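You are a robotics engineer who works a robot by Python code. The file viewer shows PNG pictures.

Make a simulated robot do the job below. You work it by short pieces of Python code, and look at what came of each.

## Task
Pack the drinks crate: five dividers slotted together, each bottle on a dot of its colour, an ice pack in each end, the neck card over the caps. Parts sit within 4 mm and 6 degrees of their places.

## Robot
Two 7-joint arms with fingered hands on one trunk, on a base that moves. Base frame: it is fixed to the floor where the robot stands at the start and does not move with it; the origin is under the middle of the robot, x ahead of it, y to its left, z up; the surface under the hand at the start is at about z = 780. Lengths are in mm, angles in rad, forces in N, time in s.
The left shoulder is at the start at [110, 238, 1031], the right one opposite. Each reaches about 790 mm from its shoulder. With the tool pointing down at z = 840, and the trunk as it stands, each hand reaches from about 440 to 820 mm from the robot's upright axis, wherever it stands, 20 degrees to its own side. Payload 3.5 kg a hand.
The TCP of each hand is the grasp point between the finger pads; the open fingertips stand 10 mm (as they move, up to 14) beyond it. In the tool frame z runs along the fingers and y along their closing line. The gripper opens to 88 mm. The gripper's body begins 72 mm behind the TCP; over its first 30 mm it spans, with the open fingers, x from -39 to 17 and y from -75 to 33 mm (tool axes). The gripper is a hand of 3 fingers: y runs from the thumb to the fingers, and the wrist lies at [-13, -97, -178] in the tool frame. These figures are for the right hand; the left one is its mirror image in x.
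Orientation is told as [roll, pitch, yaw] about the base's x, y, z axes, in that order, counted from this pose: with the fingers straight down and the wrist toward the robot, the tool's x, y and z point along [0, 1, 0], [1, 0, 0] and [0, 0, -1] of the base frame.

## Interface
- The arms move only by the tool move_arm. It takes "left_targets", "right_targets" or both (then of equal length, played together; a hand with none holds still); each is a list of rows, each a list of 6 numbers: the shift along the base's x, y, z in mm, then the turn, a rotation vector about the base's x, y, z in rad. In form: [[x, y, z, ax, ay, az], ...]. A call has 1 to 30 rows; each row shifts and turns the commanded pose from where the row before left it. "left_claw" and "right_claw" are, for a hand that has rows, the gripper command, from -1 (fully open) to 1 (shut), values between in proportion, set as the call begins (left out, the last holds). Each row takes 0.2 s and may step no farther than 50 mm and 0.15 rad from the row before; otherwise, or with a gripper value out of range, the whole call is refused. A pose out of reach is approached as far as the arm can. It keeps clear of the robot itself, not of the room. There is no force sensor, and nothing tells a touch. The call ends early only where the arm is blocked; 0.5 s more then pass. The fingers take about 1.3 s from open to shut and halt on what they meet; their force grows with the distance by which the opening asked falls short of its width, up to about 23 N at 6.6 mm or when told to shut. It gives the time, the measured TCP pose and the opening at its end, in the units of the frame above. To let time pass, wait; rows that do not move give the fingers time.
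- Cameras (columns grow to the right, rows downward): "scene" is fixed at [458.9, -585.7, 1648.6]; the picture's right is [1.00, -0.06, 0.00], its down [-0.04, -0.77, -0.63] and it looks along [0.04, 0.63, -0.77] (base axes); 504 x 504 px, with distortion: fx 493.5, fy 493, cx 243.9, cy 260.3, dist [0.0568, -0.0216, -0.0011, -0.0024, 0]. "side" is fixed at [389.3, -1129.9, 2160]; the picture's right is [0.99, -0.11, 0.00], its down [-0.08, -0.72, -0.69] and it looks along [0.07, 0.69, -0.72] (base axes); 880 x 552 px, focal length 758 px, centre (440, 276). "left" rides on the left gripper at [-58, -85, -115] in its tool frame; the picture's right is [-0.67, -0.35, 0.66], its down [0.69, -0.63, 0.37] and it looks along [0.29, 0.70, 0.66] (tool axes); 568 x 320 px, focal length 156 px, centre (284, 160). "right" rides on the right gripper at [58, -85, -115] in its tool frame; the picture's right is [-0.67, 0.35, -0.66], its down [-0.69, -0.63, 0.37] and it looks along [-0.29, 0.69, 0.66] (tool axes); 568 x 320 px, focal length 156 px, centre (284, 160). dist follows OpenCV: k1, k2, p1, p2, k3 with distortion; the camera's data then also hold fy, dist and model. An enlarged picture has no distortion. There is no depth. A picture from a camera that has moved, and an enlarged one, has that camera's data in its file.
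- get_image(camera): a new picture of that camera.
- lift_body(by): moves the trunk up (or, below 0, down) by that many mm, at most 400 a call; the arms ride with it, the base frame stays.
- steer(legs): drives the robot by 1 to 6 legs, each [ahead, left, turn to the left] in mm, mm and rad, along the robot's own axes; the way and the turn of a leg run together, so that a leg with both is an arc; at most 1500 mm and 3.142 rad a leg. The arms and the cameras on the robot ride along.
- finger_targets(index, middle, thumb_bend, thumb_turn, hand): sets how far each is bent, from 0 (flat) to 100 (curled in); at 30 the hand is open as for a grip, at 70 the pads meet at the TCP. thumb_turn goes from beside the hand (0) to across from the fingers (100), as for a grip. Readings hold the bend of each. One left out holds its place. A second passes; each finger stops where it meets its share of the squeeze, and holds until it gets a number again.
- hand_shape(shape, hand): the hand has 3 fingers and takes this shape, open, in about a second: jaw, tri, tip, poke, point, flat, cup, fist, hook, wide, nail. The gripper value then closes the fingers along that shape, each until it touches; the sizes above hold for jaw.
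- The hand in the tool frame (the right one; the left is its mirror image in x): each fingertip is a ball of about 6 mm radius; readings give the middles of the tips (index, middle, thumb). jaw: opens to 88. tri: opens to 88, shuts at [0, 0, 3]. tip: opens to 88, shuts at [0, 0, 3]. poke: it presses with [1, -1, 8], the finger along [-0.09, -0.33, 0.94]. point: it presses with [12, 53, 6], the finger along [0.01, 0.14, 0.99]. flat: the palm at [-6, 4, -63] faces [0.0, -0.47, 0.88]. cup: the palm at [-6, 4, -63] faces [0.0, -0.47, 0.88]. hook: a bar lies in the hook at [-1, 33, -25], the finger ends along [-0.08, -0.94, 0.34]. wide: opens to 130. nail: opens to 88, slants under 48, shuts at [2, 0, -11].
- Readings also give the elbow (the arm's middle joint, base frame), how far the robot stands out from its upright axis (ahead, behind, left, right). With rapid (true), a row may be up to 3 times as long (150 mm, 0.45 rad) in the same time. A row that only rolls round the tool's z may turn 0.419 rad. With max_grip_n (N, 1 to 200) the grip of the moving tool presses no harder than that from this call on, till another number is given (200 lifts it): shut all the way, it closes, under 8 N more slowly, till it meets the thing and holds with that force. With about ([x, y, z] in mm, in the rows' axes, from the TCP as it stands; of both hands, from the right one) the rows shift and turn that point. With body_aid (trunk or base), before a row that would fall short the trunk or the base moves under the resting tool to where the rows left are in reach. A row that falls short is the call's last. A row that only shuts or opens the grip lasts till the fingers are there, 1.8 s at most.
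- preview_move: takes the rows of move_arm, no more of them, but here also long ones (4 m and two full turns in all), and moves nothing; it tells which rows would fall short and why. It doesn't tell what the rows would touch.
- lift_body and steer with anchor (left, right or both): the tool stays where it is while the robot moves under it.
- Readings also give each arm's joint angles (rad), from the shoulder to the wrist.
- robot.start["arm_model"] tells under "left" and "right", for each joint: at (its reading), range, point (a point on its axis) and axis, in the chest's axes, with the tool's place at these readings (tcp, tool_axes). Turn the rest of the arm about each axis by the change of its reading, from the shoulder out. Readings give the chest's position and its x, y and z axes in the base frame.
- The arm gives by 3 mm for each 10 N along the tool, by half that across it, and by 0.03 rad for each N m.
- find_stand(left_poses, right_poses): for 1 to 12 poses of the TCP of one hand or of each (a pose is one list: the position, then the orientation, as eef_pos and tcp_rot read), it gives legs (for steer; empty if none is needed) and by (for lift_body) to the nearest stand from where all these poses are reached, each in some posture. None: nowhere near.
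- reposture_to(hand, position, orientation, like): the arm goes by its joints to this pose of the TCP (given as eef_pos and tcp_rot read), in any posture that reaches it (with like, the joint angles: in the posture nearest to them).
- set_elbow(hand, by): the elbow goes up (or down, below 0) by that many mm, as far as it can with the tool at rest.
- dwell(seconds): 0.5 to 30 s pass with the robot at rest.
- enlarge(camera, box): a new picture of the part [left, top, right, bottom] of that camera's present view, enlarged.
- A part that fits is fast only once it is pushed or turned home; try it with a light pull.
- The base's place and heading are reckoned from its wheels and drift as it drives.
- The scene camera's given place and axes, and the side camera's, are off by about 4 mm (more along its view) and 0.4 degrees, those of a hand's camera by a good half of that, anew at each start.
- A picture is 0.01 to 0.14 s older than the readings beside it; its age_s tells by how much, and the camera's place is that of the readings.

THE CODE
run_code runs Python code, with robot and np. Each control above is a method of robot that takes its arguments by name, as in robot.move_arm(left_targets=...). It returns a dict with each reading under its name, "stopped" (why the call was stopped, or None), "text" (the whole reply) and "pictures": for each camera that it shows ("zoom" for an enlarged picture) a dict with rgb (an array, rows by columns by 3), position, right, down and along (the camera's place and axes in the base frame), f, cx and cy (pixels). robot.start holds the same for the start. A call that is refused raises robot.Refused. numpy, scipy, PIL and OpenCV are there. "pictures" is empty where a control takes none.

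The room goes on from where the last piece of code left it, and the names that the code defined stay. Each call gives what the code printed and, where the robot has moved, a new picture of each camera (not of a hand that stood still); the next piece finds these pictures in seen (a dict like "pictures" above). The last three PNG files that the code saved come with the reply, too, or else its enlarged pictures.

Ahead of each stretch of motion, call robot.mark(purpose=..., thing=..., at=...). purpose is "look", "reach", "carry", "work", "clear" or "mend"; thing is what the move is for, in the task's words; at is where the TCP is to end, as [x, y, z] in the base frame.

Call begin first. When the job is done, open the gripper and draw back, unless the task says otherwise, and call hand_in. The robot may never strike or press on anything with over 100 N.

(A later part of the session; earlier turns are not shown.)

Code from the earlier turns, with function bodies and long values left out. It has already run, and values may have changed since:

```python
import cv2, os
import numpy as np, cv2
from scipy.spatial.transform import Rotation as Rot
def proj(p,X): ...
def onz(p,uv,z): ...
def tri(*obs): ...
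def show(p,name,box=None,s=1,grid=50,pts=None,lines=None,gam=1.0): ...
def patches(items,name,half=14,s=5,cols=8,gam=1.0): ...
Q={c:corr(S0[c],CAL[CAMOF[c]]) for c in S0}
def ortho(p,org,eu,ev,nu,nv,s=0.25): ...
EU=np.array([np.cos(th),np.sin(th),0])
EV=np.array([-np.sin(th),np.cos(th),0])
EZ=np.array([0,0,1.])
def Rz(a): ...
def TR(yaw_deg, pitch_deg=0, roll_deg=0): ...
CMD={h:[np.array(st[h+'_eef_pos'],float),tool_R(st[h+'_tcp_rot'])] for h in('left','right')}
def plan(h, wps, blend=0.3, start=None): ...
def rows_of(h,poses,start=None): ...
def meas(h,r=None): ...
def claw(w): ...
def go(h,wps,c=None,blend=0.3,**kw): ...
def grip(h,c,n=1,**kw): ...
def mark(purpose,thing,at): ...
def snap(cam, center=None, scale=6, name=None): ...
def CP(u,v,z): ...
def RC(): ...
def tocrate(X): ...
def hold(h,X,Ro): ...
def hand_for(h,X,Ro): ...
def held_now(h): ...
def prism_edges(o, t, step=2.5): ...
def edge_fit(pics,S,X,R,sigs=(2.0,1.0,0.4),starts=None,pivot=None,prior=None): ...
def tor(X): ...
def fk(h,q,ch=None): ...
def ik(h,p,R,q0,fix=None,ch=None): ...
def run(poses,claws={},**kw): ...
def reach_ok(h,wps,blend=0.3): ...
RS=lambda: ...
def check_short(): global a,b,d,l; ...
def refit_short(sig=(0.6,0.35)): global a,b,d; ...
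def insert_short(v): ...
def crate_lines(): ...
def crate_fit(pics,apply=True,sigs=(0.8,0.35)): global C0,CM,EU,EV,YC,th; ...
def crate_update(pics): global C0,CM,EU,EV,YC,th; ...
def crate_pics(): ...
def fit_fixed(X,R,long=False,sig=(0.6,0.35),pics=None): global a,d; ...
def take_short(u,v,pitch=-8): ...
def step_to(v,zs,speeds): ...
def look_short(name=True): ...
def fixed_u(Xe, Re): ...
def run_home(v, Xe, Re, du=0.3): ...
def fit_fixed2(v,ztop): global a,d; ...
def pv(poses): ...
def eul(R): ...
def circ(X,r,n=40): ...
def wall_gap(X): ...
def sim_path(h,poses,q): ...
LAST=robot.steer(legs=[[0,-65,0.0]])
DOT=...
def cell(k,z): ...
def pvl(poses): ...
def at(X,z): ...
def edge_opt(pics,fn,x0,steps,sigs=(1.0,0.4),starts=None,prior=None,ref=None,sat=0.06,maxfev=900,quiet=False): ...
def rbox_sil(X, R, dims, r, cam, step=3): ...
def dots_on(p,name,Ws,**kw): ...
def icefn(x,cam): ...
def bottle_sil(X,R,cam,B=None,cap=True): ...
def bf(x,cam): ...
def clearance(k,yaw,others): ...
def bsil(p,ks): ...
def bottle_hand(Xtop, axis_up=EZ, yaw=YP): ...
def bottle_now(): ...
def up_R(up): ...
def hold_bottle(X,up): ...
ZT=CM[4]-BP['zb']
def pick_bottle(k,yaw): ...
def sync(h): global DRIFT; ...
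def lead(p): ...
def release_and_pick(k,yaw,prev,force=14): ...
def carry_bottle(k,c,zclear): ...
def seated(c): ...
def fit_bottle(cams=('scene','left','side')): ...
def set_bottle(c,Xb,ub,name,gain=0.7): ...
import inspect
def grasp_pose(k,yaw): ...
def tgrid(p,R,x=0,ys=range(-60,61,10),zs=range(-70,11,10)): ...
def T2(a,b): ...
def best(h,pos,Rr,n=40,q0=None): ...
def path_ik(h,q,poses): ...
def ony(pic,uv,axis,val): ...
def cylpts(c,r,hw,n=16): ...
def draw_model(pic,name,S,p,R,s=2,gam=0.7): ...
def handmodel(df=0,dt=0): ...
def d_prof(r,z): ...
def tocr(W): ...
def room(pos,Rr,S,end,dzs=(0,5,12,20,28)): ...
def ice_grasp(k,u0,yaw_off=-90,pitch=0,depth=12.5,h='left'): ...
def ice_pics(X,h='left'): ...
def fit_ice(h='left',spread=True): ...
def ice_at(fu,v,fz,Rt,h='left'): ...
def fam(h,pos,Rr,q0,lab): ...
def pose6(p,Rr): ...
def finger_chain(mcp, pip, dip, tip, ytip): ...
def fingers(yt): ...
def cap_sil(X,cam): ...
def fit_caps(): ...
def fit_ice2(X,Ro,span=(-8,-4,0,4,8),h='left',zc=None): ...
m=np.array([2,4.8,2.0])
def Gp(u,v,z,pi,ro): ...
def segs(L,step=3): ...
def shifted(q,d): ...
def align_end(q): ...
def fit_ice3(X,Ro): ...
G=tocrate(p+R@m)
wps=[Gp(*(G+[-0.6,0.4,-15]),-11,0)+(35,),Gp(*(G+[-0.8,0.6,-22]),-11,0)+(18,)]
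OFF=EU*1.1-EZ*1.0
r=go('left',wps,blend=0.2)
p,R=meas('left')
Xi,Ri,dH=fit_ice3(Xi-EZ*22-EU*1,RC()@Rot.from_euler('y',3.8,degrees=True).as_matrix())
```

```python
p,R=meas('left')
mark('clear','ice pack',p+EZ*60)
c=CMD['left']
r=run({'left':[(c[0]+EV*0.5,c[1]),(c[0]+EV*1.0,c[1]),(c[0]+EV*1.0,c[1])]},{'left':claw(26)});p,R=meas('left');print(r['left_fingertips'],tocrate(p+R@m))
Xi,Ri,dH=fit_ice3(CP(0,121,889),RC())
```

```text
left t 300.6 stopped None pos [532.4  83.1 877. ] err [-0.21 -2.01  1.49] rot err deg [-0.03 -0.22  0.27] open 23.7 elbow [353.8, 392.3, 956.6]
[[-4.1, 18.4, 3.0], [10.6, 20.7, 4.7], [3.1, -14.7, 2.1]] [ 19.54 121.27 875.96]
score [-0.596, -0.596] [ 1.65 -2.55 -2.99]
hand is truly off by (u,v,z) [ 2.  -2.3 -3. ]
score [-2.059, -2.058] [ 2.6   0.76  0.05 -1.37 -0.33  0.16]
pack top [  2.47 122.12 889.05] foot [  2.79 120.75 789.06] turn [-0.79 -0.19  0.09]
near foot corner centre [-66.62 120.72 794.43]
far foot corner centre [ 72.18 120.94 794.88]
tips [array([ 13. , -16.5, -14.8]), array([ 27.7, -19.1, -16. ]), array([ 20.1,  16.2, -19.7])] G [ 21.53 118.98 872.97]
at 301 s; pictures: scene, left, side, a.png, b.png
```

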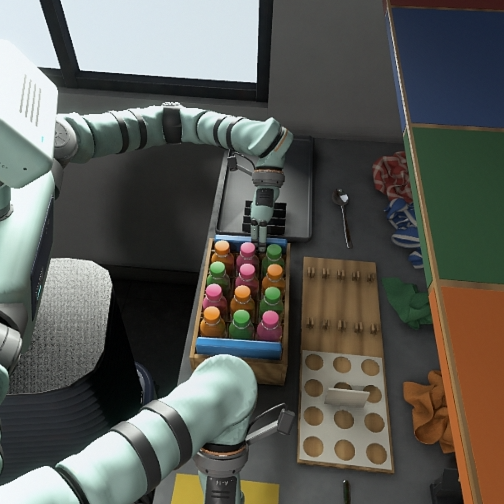

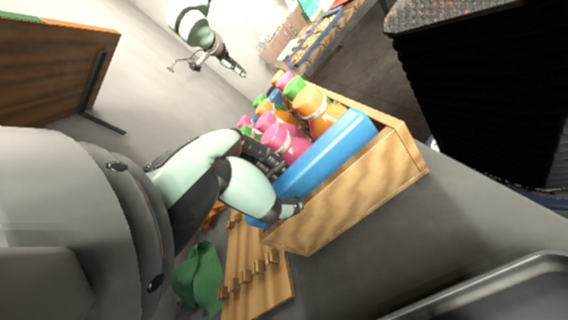

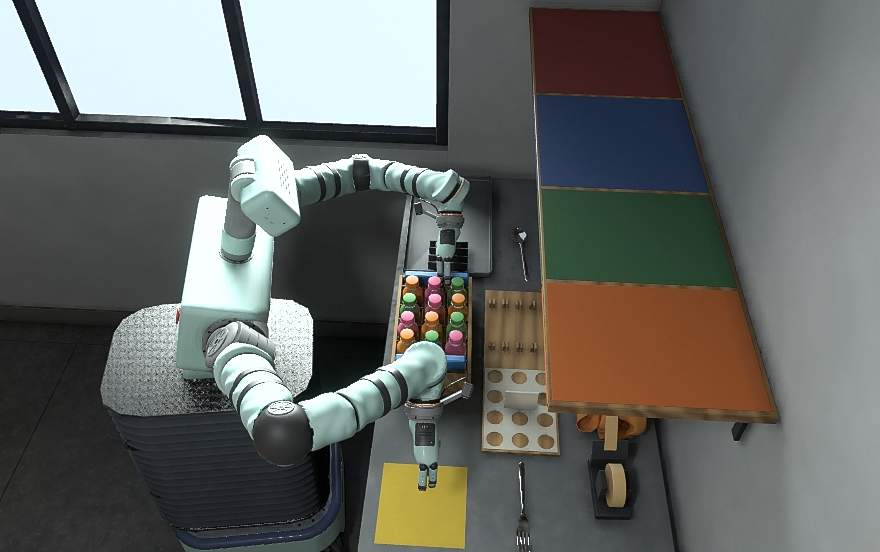

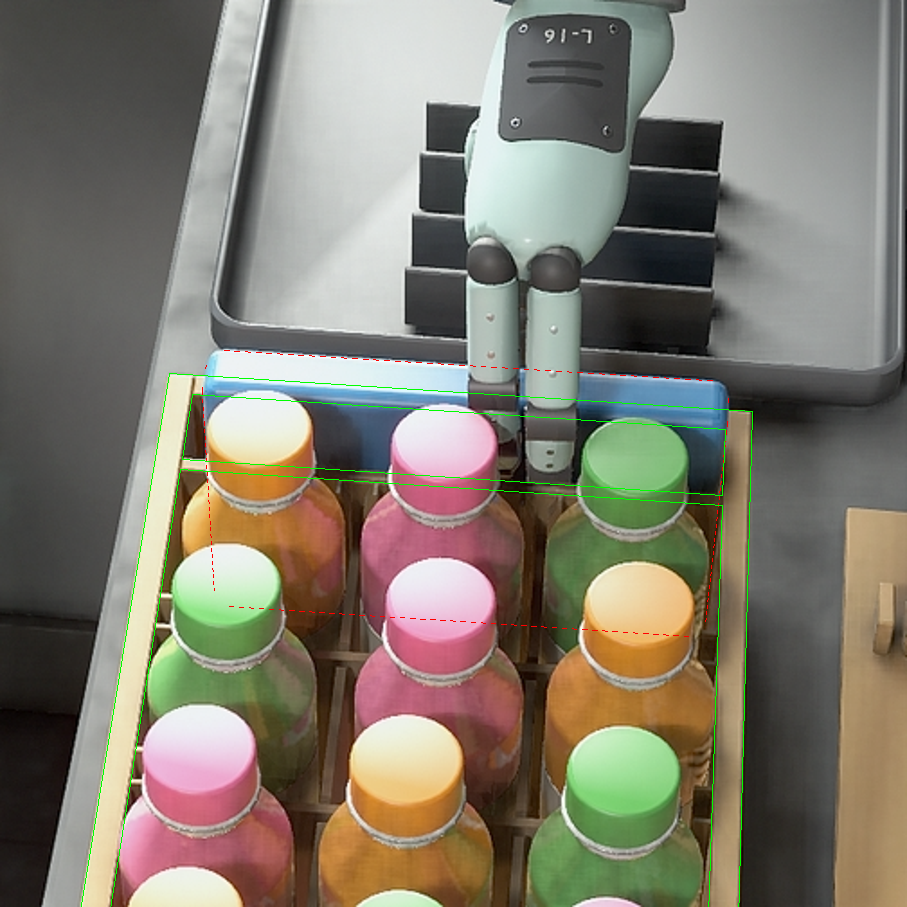

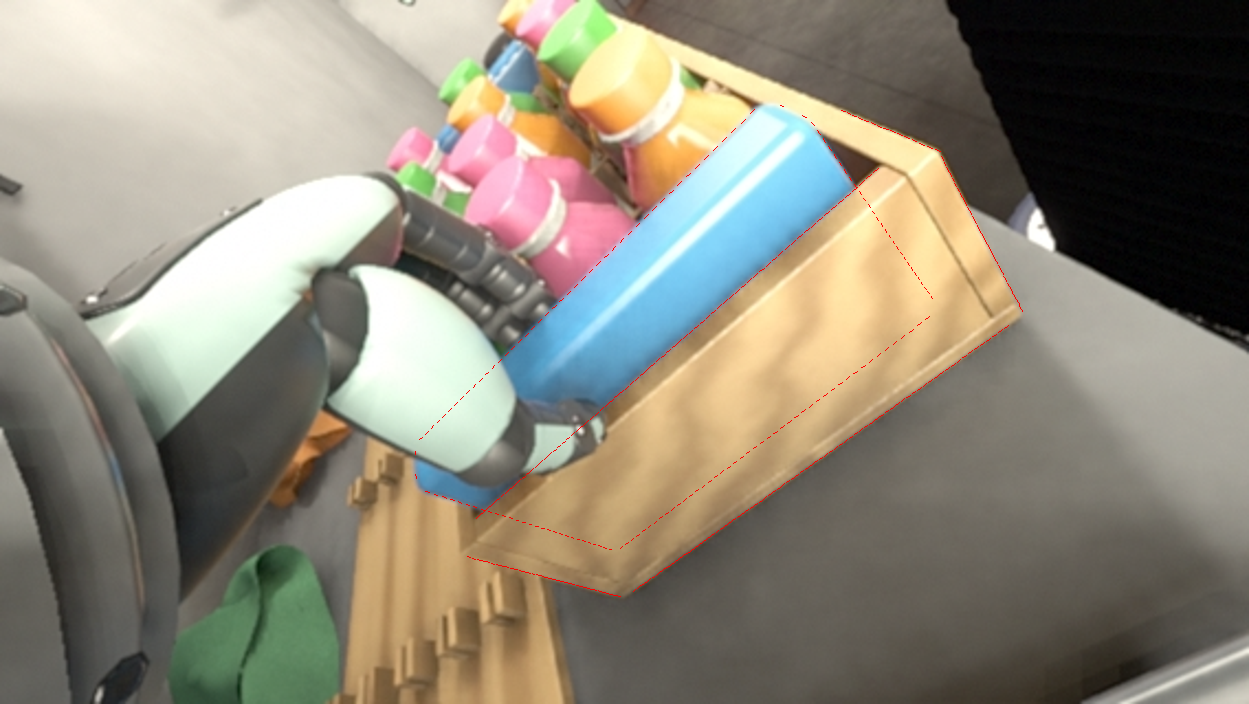

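```python
Xc=np.array([665,-238,800.])
KS=snap('scene',Xc,3.4);KD=snap('side',Xc,6);KS2=snap('scene',Xc+EZ*15,7)
show(KS,'a',s=2,gam=0.9);show(KS2,'b',s=2,gam=0.9);show(KD,'c',s=1.4,gam=0.9)
print({k:(v['position'].round(),v['rgb'].shape) for k,v in Q.items() if isinstance(v,dict) and 'position' in v})
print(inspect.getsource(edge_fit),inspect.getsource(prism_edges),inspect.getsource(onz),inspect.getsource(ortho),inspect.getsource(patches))
```

```text
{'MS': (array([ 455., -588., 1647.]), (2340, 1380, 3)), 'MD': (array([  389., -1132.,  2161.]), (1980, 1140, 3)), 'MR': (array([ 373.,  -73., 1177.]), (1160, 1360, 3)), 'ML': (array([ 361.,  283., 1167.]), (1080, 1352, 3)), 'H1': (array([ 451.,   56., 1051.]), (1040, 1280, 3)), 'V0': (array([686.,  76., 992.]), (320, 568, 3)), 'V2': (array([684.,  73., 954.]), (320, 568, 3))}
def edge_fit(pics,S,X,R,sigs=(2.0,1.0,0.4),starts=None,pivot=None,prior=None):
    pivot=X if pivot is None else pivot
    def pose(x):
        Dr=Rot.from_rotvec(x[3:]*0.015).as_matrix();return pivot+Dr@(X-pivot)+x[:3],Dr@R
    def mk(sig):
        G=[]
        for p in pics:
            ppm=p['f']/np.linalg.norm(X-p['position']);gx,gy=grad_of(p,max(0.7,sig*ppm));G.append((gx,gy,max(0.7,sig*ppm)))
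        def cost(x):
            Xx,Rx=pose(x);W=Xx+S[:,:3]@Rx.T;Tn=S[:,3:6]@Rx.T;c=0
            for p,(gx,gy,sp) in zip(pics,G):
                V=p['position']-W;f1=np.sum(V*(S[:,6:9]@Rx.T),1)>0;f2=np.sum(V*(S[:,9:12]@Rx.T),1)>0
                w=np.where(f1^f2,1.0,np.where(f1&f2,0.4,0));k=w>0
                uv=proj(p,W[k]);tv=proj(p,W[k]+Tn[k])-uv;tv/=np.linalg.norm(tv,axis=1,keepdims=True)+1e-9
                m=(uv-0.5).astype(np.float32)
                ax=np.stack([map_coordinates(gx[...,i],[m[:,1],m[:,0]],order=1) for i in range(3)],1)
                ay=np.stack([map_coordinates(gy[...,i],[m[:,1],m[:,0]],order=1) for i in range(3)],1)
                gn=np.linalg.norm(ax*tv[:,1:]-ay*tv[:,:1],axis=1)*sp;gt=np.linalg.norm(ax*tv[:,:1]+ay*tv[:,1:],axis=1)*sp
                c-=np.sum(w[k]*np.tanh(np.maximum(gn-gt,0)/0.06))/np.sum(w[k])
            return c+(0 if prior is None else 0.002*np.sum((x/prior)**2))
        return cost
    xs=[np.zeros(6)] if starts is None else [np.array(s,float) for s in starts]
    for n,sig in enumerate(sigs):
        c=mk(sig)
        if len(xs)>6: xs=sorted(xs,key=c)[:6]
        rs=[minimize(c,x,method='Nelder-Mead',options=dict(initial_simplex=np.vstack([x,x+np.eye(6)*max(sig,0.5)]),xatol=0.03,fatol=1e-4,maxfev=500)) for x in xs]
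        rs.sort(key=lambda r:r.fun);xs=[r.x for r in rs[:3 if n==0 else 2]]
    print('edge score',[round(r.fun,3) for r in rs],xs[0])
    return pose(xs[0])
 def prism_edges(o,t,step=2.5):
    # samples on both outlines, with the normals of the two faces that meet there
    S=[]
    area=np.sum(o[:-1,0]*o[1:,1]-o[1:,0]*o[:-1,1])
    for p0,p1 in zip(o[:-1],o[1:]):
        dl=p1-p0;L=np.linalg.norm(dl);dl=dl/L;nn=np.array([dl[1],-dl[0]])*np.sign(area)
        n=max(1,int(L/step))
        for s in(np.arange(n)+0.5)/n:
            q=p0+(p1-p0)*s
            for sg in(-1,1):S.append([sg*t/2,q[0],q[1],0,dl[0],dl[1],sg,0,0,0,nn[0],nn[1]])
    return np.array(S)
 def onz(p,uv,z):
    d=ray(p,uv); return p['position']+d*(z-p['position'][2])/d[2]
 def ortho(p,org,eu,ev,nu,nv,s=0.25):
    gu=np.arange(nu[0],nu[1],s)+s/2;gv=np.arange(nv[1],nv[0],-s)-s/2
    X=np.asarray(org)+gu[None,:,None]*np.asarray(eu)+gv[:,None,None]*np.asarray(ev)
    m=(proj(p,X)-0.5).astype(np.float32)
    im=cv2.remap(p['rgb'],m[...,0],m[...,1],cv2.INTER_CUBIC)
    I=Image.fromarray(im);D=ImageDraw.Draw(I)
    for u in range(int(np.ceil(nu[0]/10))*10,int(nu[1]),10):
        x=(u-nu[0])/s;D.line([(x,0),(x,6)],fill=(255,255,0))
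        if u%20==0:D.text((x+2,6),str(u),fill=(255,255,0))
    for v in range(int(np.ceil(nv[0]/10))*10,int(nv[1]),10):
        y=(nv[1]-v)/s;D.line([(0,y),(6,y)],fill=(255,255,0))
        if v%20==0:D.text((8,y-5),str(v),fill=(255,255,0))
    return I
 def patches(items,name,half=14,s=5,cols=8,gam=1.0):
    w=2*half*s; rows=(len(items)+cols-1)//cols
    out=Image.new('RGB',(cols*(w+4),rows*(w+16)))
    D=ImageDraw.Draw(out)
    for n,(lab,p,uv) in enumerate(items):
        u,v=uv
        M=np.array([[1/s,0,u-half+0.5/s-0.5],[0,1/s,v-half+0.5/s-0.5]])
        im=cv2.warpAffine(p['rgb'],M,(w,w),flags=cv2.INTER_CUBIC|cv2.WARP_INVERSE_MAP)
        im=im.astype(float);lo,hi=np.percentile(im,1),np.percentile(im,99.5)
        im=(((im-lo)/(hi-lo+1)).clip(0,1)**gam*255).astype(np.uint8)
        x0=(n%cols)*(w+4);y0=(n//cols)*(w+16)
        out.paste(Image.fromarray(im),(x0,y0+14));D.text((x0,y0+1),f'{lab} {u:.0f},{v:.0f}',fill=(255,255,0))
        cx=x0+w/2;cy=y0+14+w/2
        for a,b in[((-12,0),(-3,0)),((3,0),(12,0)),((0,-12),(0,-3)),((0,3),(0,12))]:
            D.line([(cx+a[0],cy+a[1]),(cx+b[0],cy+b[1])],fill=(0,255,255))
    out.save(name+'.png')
at 301 s; pictures: a.png, b.png, c.png
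```

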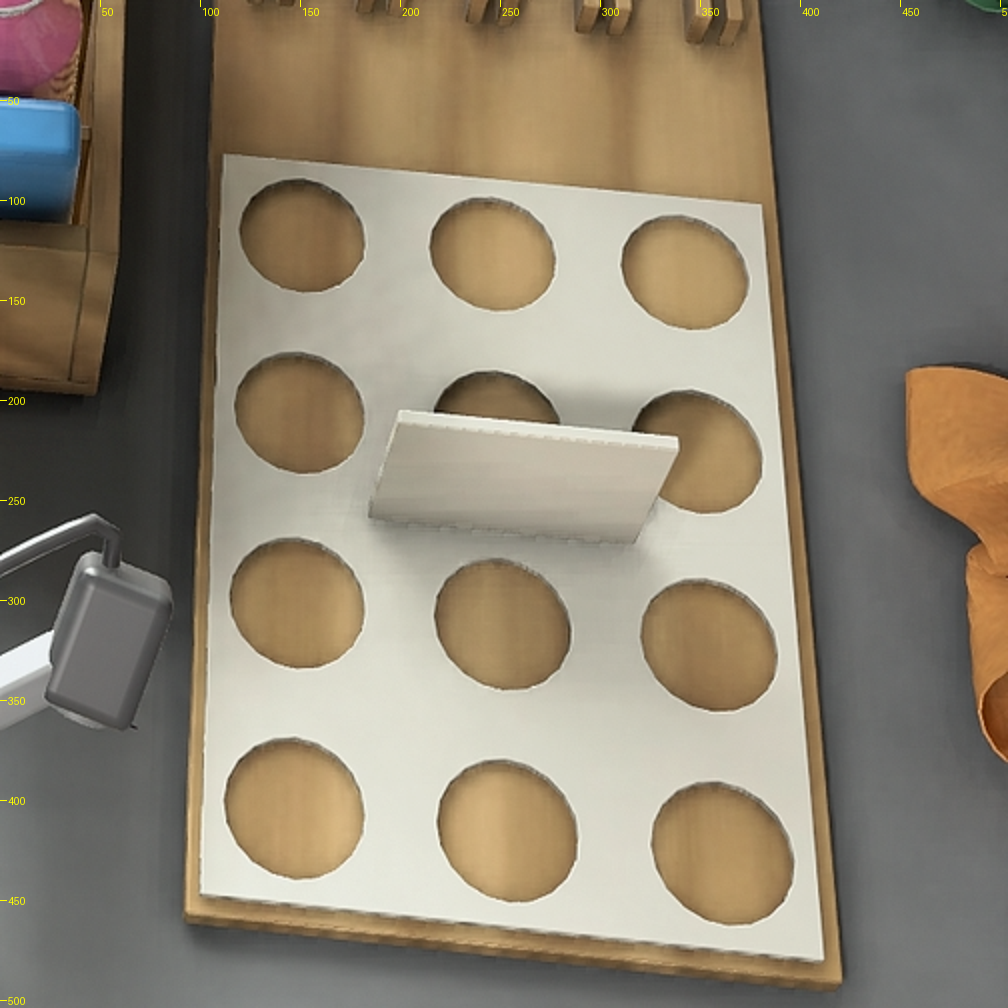

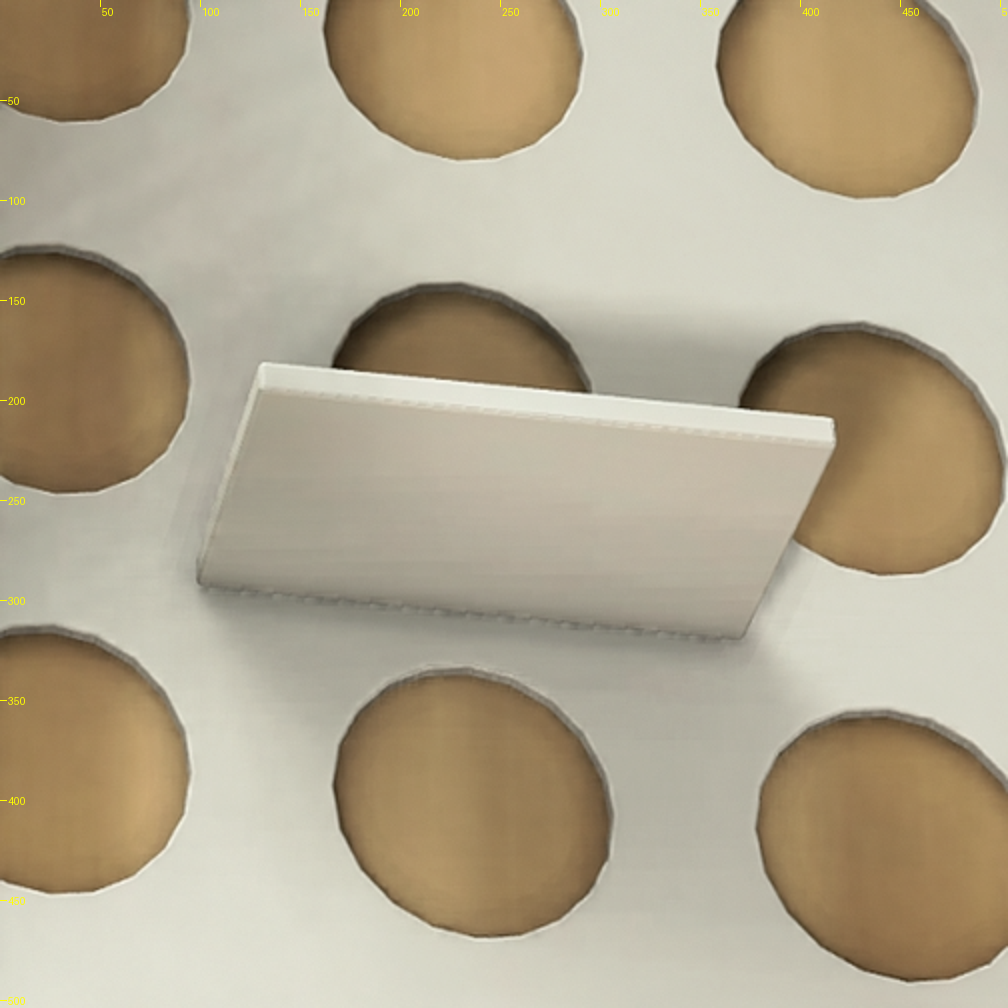

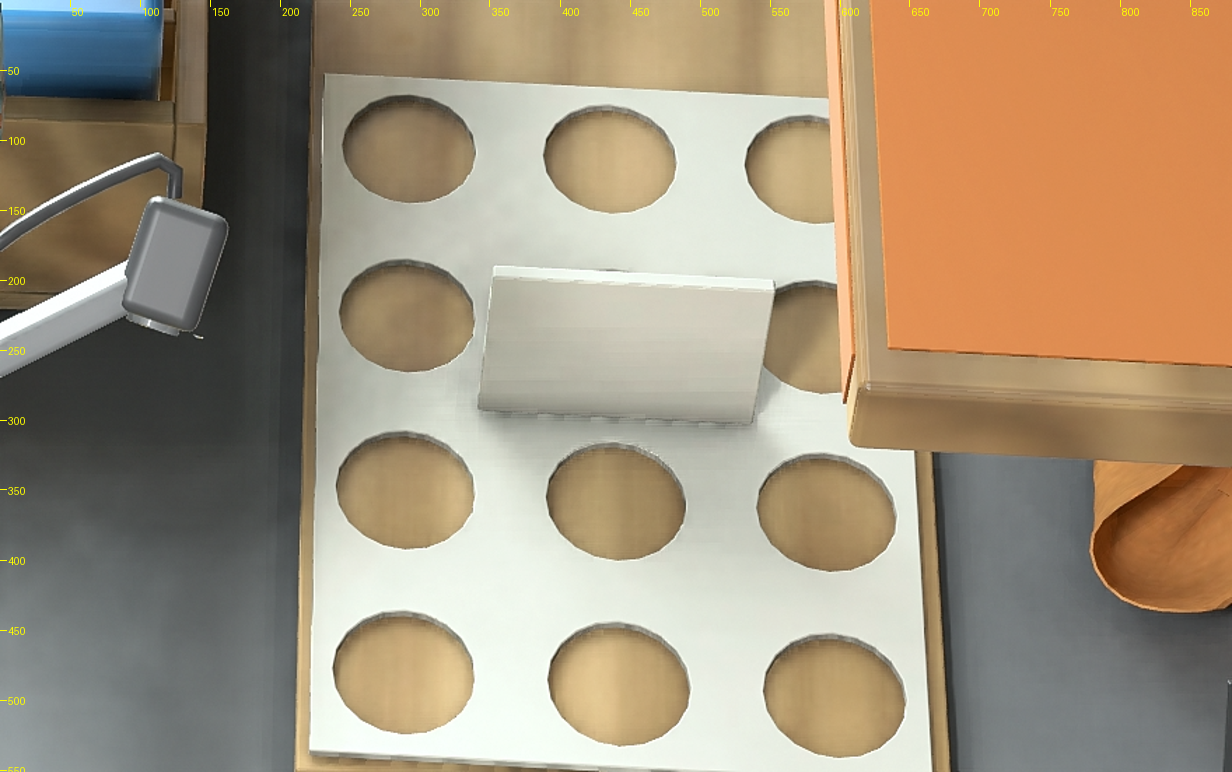

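```python
zc=791.3
cs=[onz(KS,np.array(v)/2,zc) for v in[(224,155),(762,205),(824,960),(201,892)]];print(cs,[np.linalg.norm(cs[i]-cs[i-1]) for i in range(4)])
fb=[onz(KS2,np.array(v)/2,zc) for v in[(199,584),(743,638)]];print('fin foot',fb,np.linalg.norm(fb[0]-fb[1]))
print('fin top',tri((KS2,np.array((258,386))/2),(KD,np.array((492,276))/1.4)),tri((KS2,np.array((835,441))/2),(KD,np.array((775,289))/1.4)))
def card_edges(X,R,d,cam,plate=True,fin=True,holes=True):
    # X: middle of the plate's top; d: half width, half length, hole radius, fin half width, fin height, fin half thickness
    a,b,r,fw,fh,ft=d;c=R.T@(cam-X);W=[];T=[];t=3.0
    def seg(p0,p1):
        w,tt=segs([(np.array(p0,float),np.array(p1,float))],2.5);W.append(w);T.append(tt)
    if plate:
        for s in(-1,1):
            seg((-a,s*b,0),(a,s*b,0));seg((s*a,-b,0),(s*a,b,0))
    if holes:
        an=np.linspace(0,2*np.pi,32,endpoint=False)
        for i in(-1,0,1):
            for j in(-1.5,-.5,.5,1.5):
                W.append(np.c_[i*53+r*np.cos(an),j*53+r*np.sin(an),0*an]);T.append(np.c_[-np.sin(an),np.cos(an),0*an])
    n0=sum(map(len,W))
    if fin:
        sy=np.sign(c[1])
        seg((-fw,-sy*ft,fh),(fw,-sy*ft,fh));seg((-fw,sy*ft,fh),(fw,sy*ft,fh));seg((-fw,sy*ft,0),(fw,sy*ft,0))
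        for s in(-1,1):
            y=-sy*ft if s*c[0]>fw else sy*ft
            seg((s*fw,y,0),(s*fw,y,fh))
    W=np.vstack(W);T=np.vstack(T)
    return X+W@R.T,T@R.T
X0=np.mean(cs,0);y0=np.arctan2(*(cs[1]-cs[0]+cs[2]-cs[3])[1::-1]);print(X0,np.degrees(y0))
fn=lambda x,cam:card_edges(x[:3],Rz(x[3]),x[4:],cam)
KX,s=edge_opt([KS,KD,Q['MR']],fn,list(X0)+[y0,76,102.5,18,35,50,1.5],[1,1,1,.01,1,1,1,1,2,.4],sigs=(1.2,0.5,0.3),ref=X0,maxfev=2500,starts=[[0]*8+[h,0] for h in(-3,-1.5,0,1.5,3)])
print(KX,np.degrees(KX[3]))
dots_on(KS,'a',[fn(KX,KS['position'])],s=2,grid=0)
uv=proj(Q['MR'],KX[:3]);dots_on(Q['MR'],'b',[fn(KX,Q['MR']['position'])],s=2,grid=0,box=[max(0,uv[0]-250),max(0,uv[1]-250),uv[0]+250,uv[1]+250])
```

```text
[array([ 605.67, -125.76,  791.3 ]), array([ 755.11, -150.24,  791.3 ]), array([ 721.62, -353.11,  791.3 ]), array([ 572.04, -328.05,  791.3 ])] [np.float64(205.06230567839378), np.float64(151.43598846587258), np.float64(205.61293305351873), np.float64(151.65658959119247)]
fin foot [array([ 629.24, -235.05,  791.3 ]), array([ 697.84, -246.32,  791.3 ])] 69.52542536162973
fin top (array([ 628.28, -235.19,  851.19]), array([0.14, 0.14])) (array([ 697.21, -246.54,  851.72]), array([0.01, 0.01]))
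[ 663.61 -239.29  791.3 ] -9.40768619402833
score [-2.14, -2.14] [-0.28  0.24 -0.12  0.05 -0.05  0.35 -0.56 -0.34  4.52  0.88]
[ 663.33 -239.05  791.18   -0.16   75.95  102.85   17.44   34.66   59.05    1.85] -9.378895442170066
at 301 s; pictures: a.png, b.png
```

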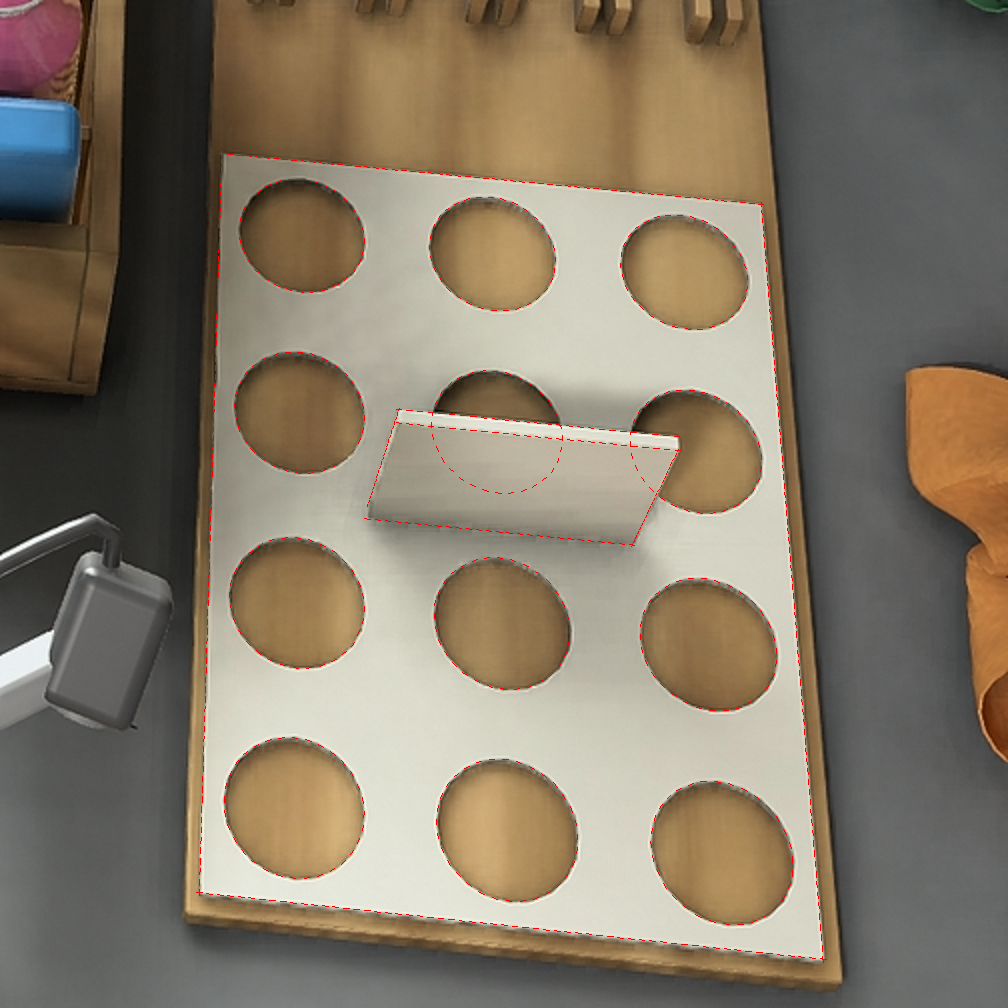

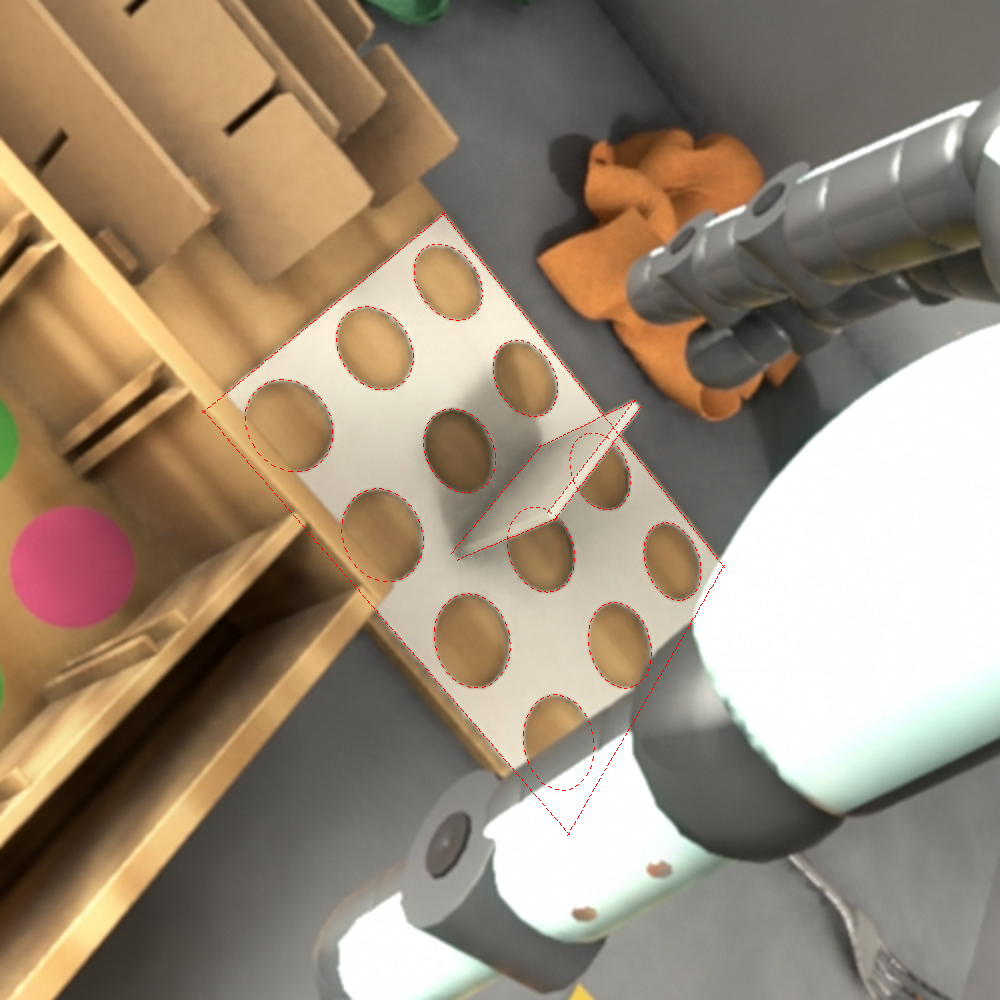

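```python
KD_=KX[4:].copy();KD_[4]=60;KD_[5]=1.8
sync('left');sync('right')
pL,RL=CMD['left'];pR,RR0=CMD['right']
Lpark=np.array([560,330,960.]);RLp=TR(-70)
Lw=[(pL+EZ*22+EV*1.5,None,60),(pL+EZ*62+EV*10,None,130),(Lpark,RLp,220)]
def card_grasp(yaw_off,pitch,depth=16):
    Rg=TR(np.degrees(KX[3])+yaw_off,pitch);return KX[:3]+EZ*(60-depth)-Rg@np.array([-1.0,0,3.0]),Rg
def pv2(Lp,Rp):
    n=max(len(Lp),len(Rp));Lp=Lp+[Lp[-1]]*(n-len(Lp));Rp=Rp+[Rp[-1]]*(n-len(Rp))
    return robot.preview_move(left_targets=rows_of('left',Lp),right_targets=rows_of('right',Rp))['text']
for pi in(-10,):
    g,Rg=card_grasp(-90,pi);Rc=TR(-98.14,pi)
    Rp=[(g+EZ*60,Rg),(g,Rg),(g+EZ*70,Rg),(g+EZ*135,Rg),((g+CP(0,0,0))/2*[1,1,0]+EZ*972,Rc),(CP(0,0,972),Rc),(CP(0,0,950),Rc),(CP(0,0,927),Rc)]
    print(pv2([(pL+EZ*60,RL),(Lpark,RLp)],Rp))
    q=np.array(LAST['right_joint angles'])
    for pos,Rr in Rp:
        q,er=ik('right',pos,Rr,q);print(pos.round(),q.round(2),fk('right',q)[2][3].round(),round(er,1))
```

```text
every row is in reach
left fingertips at the last pose, as now bent (base frame): [[563.0, 311.0, 954.0], [577.0, 314.0, 954.0], [558.0, 346.0, 956.0]]
right fingertips at the last pose, as now bent (base frame): [[501.0, -52.0, 927.0], [487.0, -51.0, 927.0], [499.0, -29.0, 923.0]]
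[ 664. -239.  898.] [ 2.1   0.48 -2.04  0.77 -2.35  2.37 -1.76] [ 421. -239. 1111.] 0.0
[ 664. -239.  838.] [ 1.98  0.45 -1.99  0.75 -2.36  2.28 -1.65] [ 426. -239. 1073.] 0.0
[ 664. -239.  908.] [ 2.12  0.48 -2.06  0.77 -2.34  2.38 -1.78] [ 419. -238. 1117.] 0.0
[ 664. -239.  973.] [ 2.23  0.47 -2.15  0.69 -2.32  2.47 -1.97] [ 410. -227. 1148.] 0.0
[ 581. -139.  972.] [ 2.37  0.47 -2.02  1.13 -2.31  2.64 -1.68] [ 391. -214. 1190.] 0.0
[497. -40. 972.] [ 2.45  0.3  -1.9   1.22 -2.25  2.81 -1.54] [ 372. -159. 1199.] 0.0
[497. -40. 950.] [ 2.39  0.3  -1.86  1.24 -2.28  2.78 -1.47] [ 382. -162. 1183.] 0.0
[497. -40. 927.] [ 2.32  0.3  -1.83  1.25 -2.3   2.76 -1.41] [ 390. -165. 1166.] 0.0
at 301 s; pictures: scene, side
```

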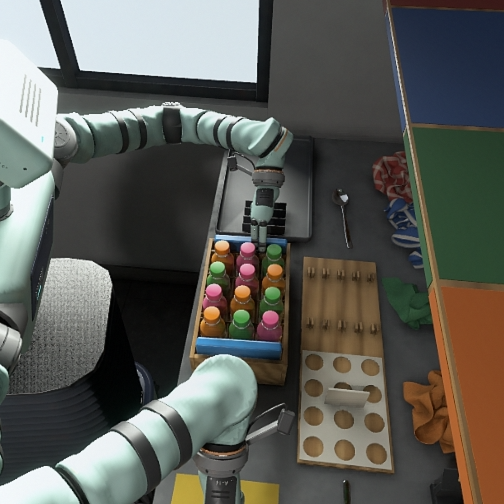

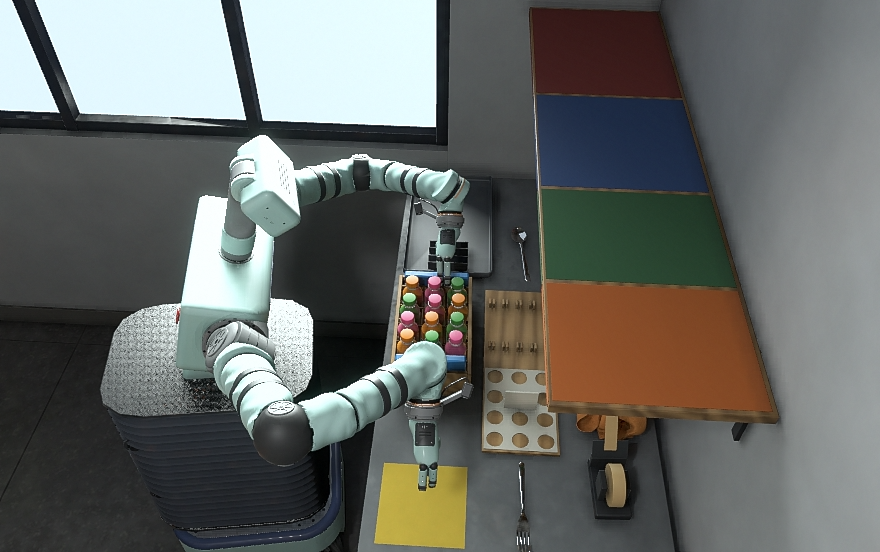

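```python
def cap_sil(X,cam,re=1.8):
    c=cam-X;a0=np.arctan2(c[1],c[0]);el=np.arcsin(c[2]/np.linalg.norm(c));d=c/np.linalg.norm(c);W=[];T=[]
    a=a0+np.linspace(np.pi*0.55,np.pi*1.45,30);er=np.c_[np.cos(a),np.sin(a),0*a]
    ph=np.arctan2(-(er@d),d[2])   # torus normal across the line of sight
    W.append(X+er*(14.6-re)-EZ*re+re*(er*np.cos(ph)[:,None]+EZ*np.sin(ph)[:,None]));T.append(np.c_[-np.sin(a),np.cos(a),0*a])
    for s in(-1,1):
        z=np.linspace(-3,-13,8);W.append(X+np.c_[np.full(8,14.6*np.cos(a0+s*np.pi/2)),np.full(8,14.6*np.sin(a0+s*np.pi/2)),z]);T.append(np.tile(EZ,(8,1)))
    return np.vstack(W),np.vstack(T)
CAPS=fit_caps();os.replace('b.png','c.png')
g,Rg=card_grasp(-90,-10)
Lpark=np.array([590,255,945.]);RLp=TR(-52)
Lw=[(pL+EZ*22+EV*1.5,None,55),(pL+EZ*66+EV*10,None,130),(Lpark,RLp,200)]
Rw=[(pR,None,1),(g+EZ*70,Rg,190),(g+EZ*25,None,110),(g,None,60)]
Lp=plan('left',Lw);Rp=plan('right',Rw);print(len(Lp),len(Rp),pv2(Lp,Rp)[:60])
mark('reach','neck card',g)
r=run({'left':Lp,'right':Rp},{'right':claw(30)})
sync('left');sync('right');print(meas('right')[0]-g,r['right_fingertips'])
q=snap('right',KX[:3]+EZ*20,1.3);dots_on(q,'a',[card_edges(KX[:3],Rz(KX[3]),KD_,q['position'])],s=2,grid=0,gam=1.1)
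q=snap('left',CP(0,0,910),3);dots_on(q,'b',[cap_sil(cell(c,ZT),q['position']) for c in DOT],s=2,grid=0,lines=crate_lines())
```

```text
[[1.7, 1.0], [-0.9, 0.1], [-1.7, -0.1]]
[[-1.0, -0.5], [2.7, -1.0], [1.3, 2.0]]
[[-1.7, -0.8], [-2.1, -0.1], [-0.4, 1.5]]
[[0.7, 1.9], [0.7, -0.6], [-1.6, 1.8]]
mean [-0.19  0.43]
12 14 every row is in reach
left fingertips at the last pose, as n
left t 304.5 stopped None pos [590.  254.6 942.1] err [ 0.  -0.4 -2.9] rot err deg [-0.11  0.14  0.09] open 25.2 elbow [293.8, 459.9, 1040.1]
right t 304.5 stopped None pos [ 663.9 -241.9  836.7] err [-0.5  -3.2  -1.43] rot err deg [-0.12 -0.21 -0.1 ] open 28.0 elbow [427.0, -238.7, 1084.5]
[-0.5  -3.2  -1.43] [[5.1, 21.5, 3.1], [-10.0, 20.7, 4.0], [-0.2, -20.6, 3.3]]
at 305 s; pictures: scene, right, left, side, c.png, a.png, b.png
```

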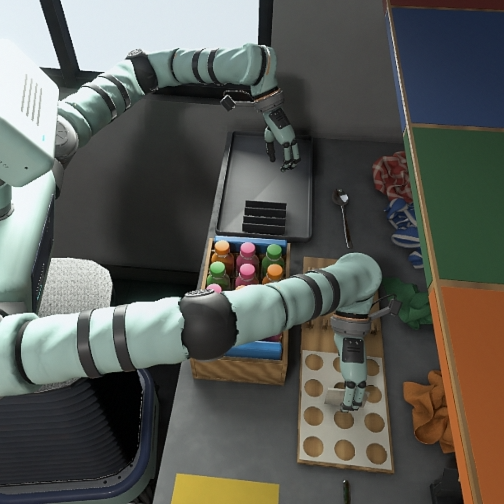

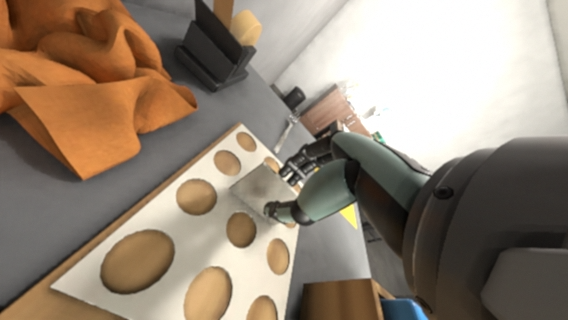

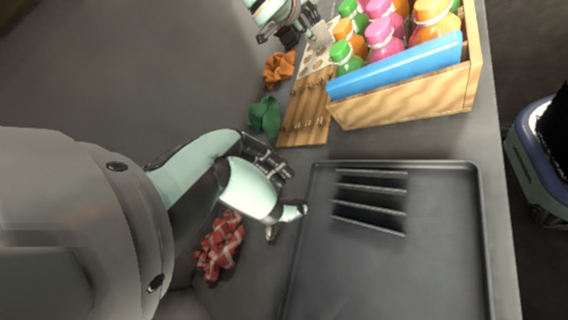

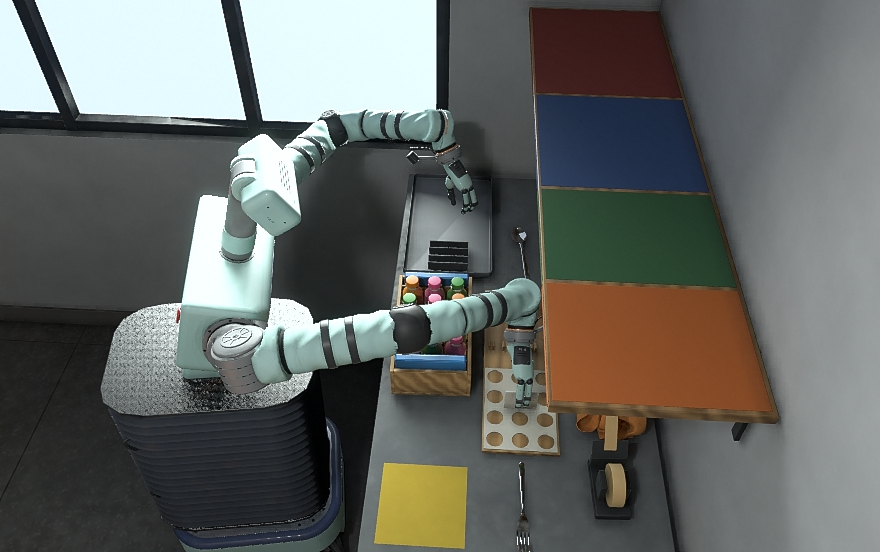

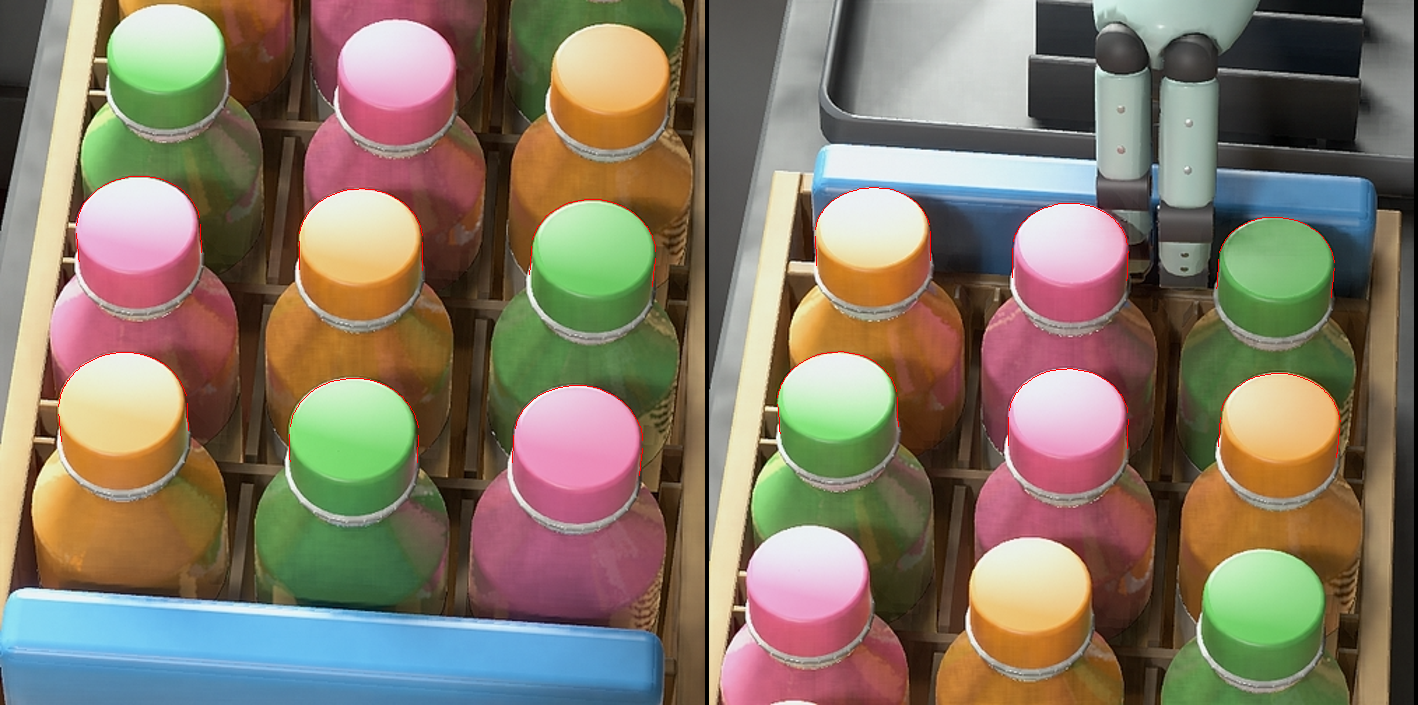

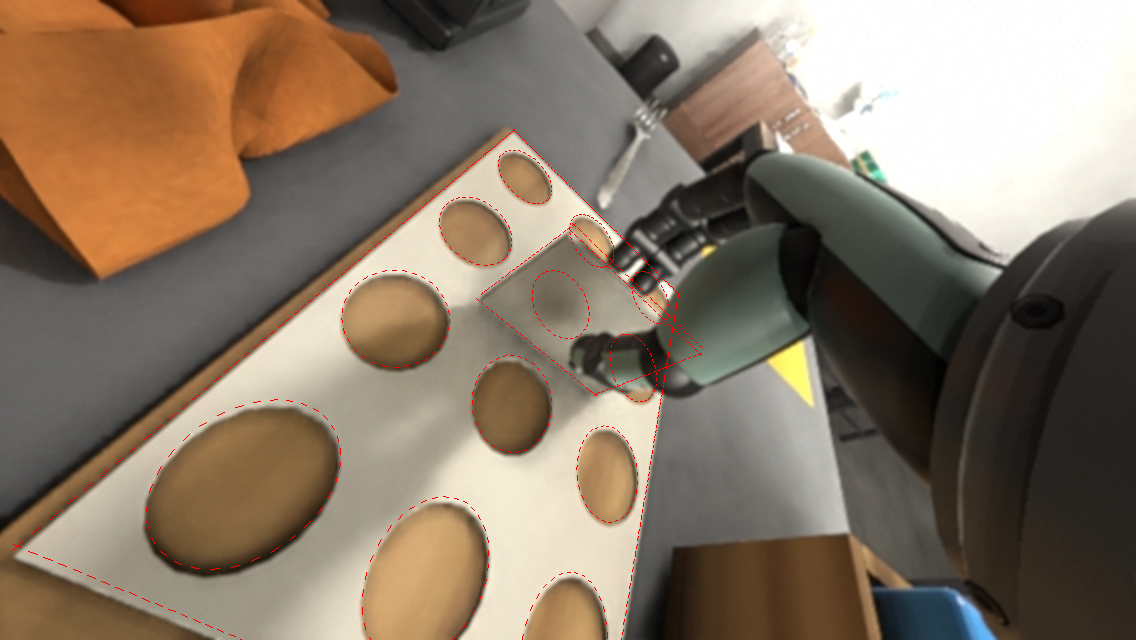

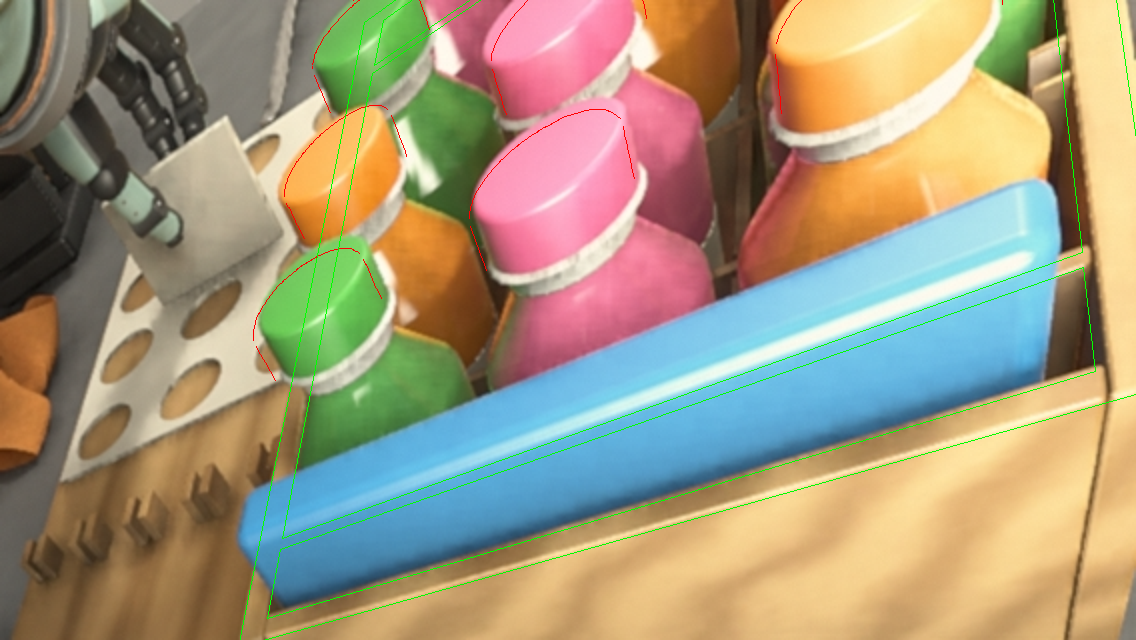

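```python
c=CMD['right'];ev=Rz(KX[3])[:,1]
r=run({'right':[(c[0]+ev*3.0,c[1])]*4},{'right':1.0});print(r['right_fingertips'],r['right_opening'])
if r['right_opening']>8: r=grip('right',1.0);print(r['right_fingertips'])
sync('right');hold('right',KX[:3],Rz(KX[3]))
g=CMD['right'][0].copy()
ph,Rh=hand_for('right',CP(0.3,0.3,928),RC())
wps=[(g+EZ*10,None,60),(at(g,ph[2]+3),None,150),(ph+EZ*3+(at(g,0)-at(ph,0))*0.1,Rh,170),(ph,None,80)]
assert reach_ok('right',wps+[(ph-EZ*48,None,100)])
mark('carry','neck card',ph-EZ*45)
r=go('right',wps,blend=0.35);print(r['right_fingertips'],r['right_joint angles'])
def fit_card(X,Ro,cams=('scene','right','left'),fin=True):
    pics=[snap(c,X,dict(scene=3.2,right=1.15,left=2.4,side=5)[c]) for c in cams]
    def pose(x): return X+x[:3],Rot.from_rotvec(Ro@x[3:6]).as_matrix()@Ro
    def fn(x,cam): return card_edges(*pose(x),KD_,cam,fin=fin)
    starts=[[0,-a*0.45+j,0,a,b,c] for a in(-9,-6,-3,0,3,6,9) for b in(-3,0,3) for c in(-3,0,3) for j in (-2,0,2)]
    x,s=edge_opt(pics,fn,np.zeros(6),[1,1,1,.01,.01,.01],sigs=(1.6,0.5),starts=starts,ref=X,sat=0.08,prior=[4,6,4,10,6,4])
    Xx,Rr=pose(x)
    for p_,nm in zip(pics,'abc'): dots_on(p_,nm,[fn(x,p_['position'])],s=1.9 if nm=='a' else 2,grid=0)
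    print('card',tocrate(Xx),'turn',np.degrees(Rot.from_matrix(RC().T@Rr).as_rotvec()))
    return Xx,Rr,pics
Xk,Rk,KP=fit_card(*held_now('right'))
```

```text
right t 305.8 stopped None pos [ 665.  -237.5  838.5] err [0.61 1.44 1.8 ] rot err deg [ 0.01  0.06 -0.01] open 0.2 elbow [423.3, -235.8, 1084.5]
[[4.9, 5.5, 3.7], [-9.7, 4.9, 4.4], [0.2, -8.1, 2.4]] 0.2
right t 309.6 stopped None pos [497.9 -37.3 974.5] err [-1.24  0.37 -0.82] rot err deg [0.16 0.32 0.25] open 0.2 elbow [356.6, -147.2, 1218.8]
[[5.1, 4.7, 3.1], [-8.5, 4.8, 4.1], [1.0, -4.6, 1.9]] [2.525, 0.274, -2.019, 1.223, -1.965, 2.594, -1.405]
score [-1.333, -1.333] [  3.24  -0.45   1.71  -4.54  -6.06 -12.89]
card [  2.01   0.59 928.89] turn [-2.5  -3.13 -7.13]
at 310 s; pictures: scene, right, side, a.png, b.png, c.png
```

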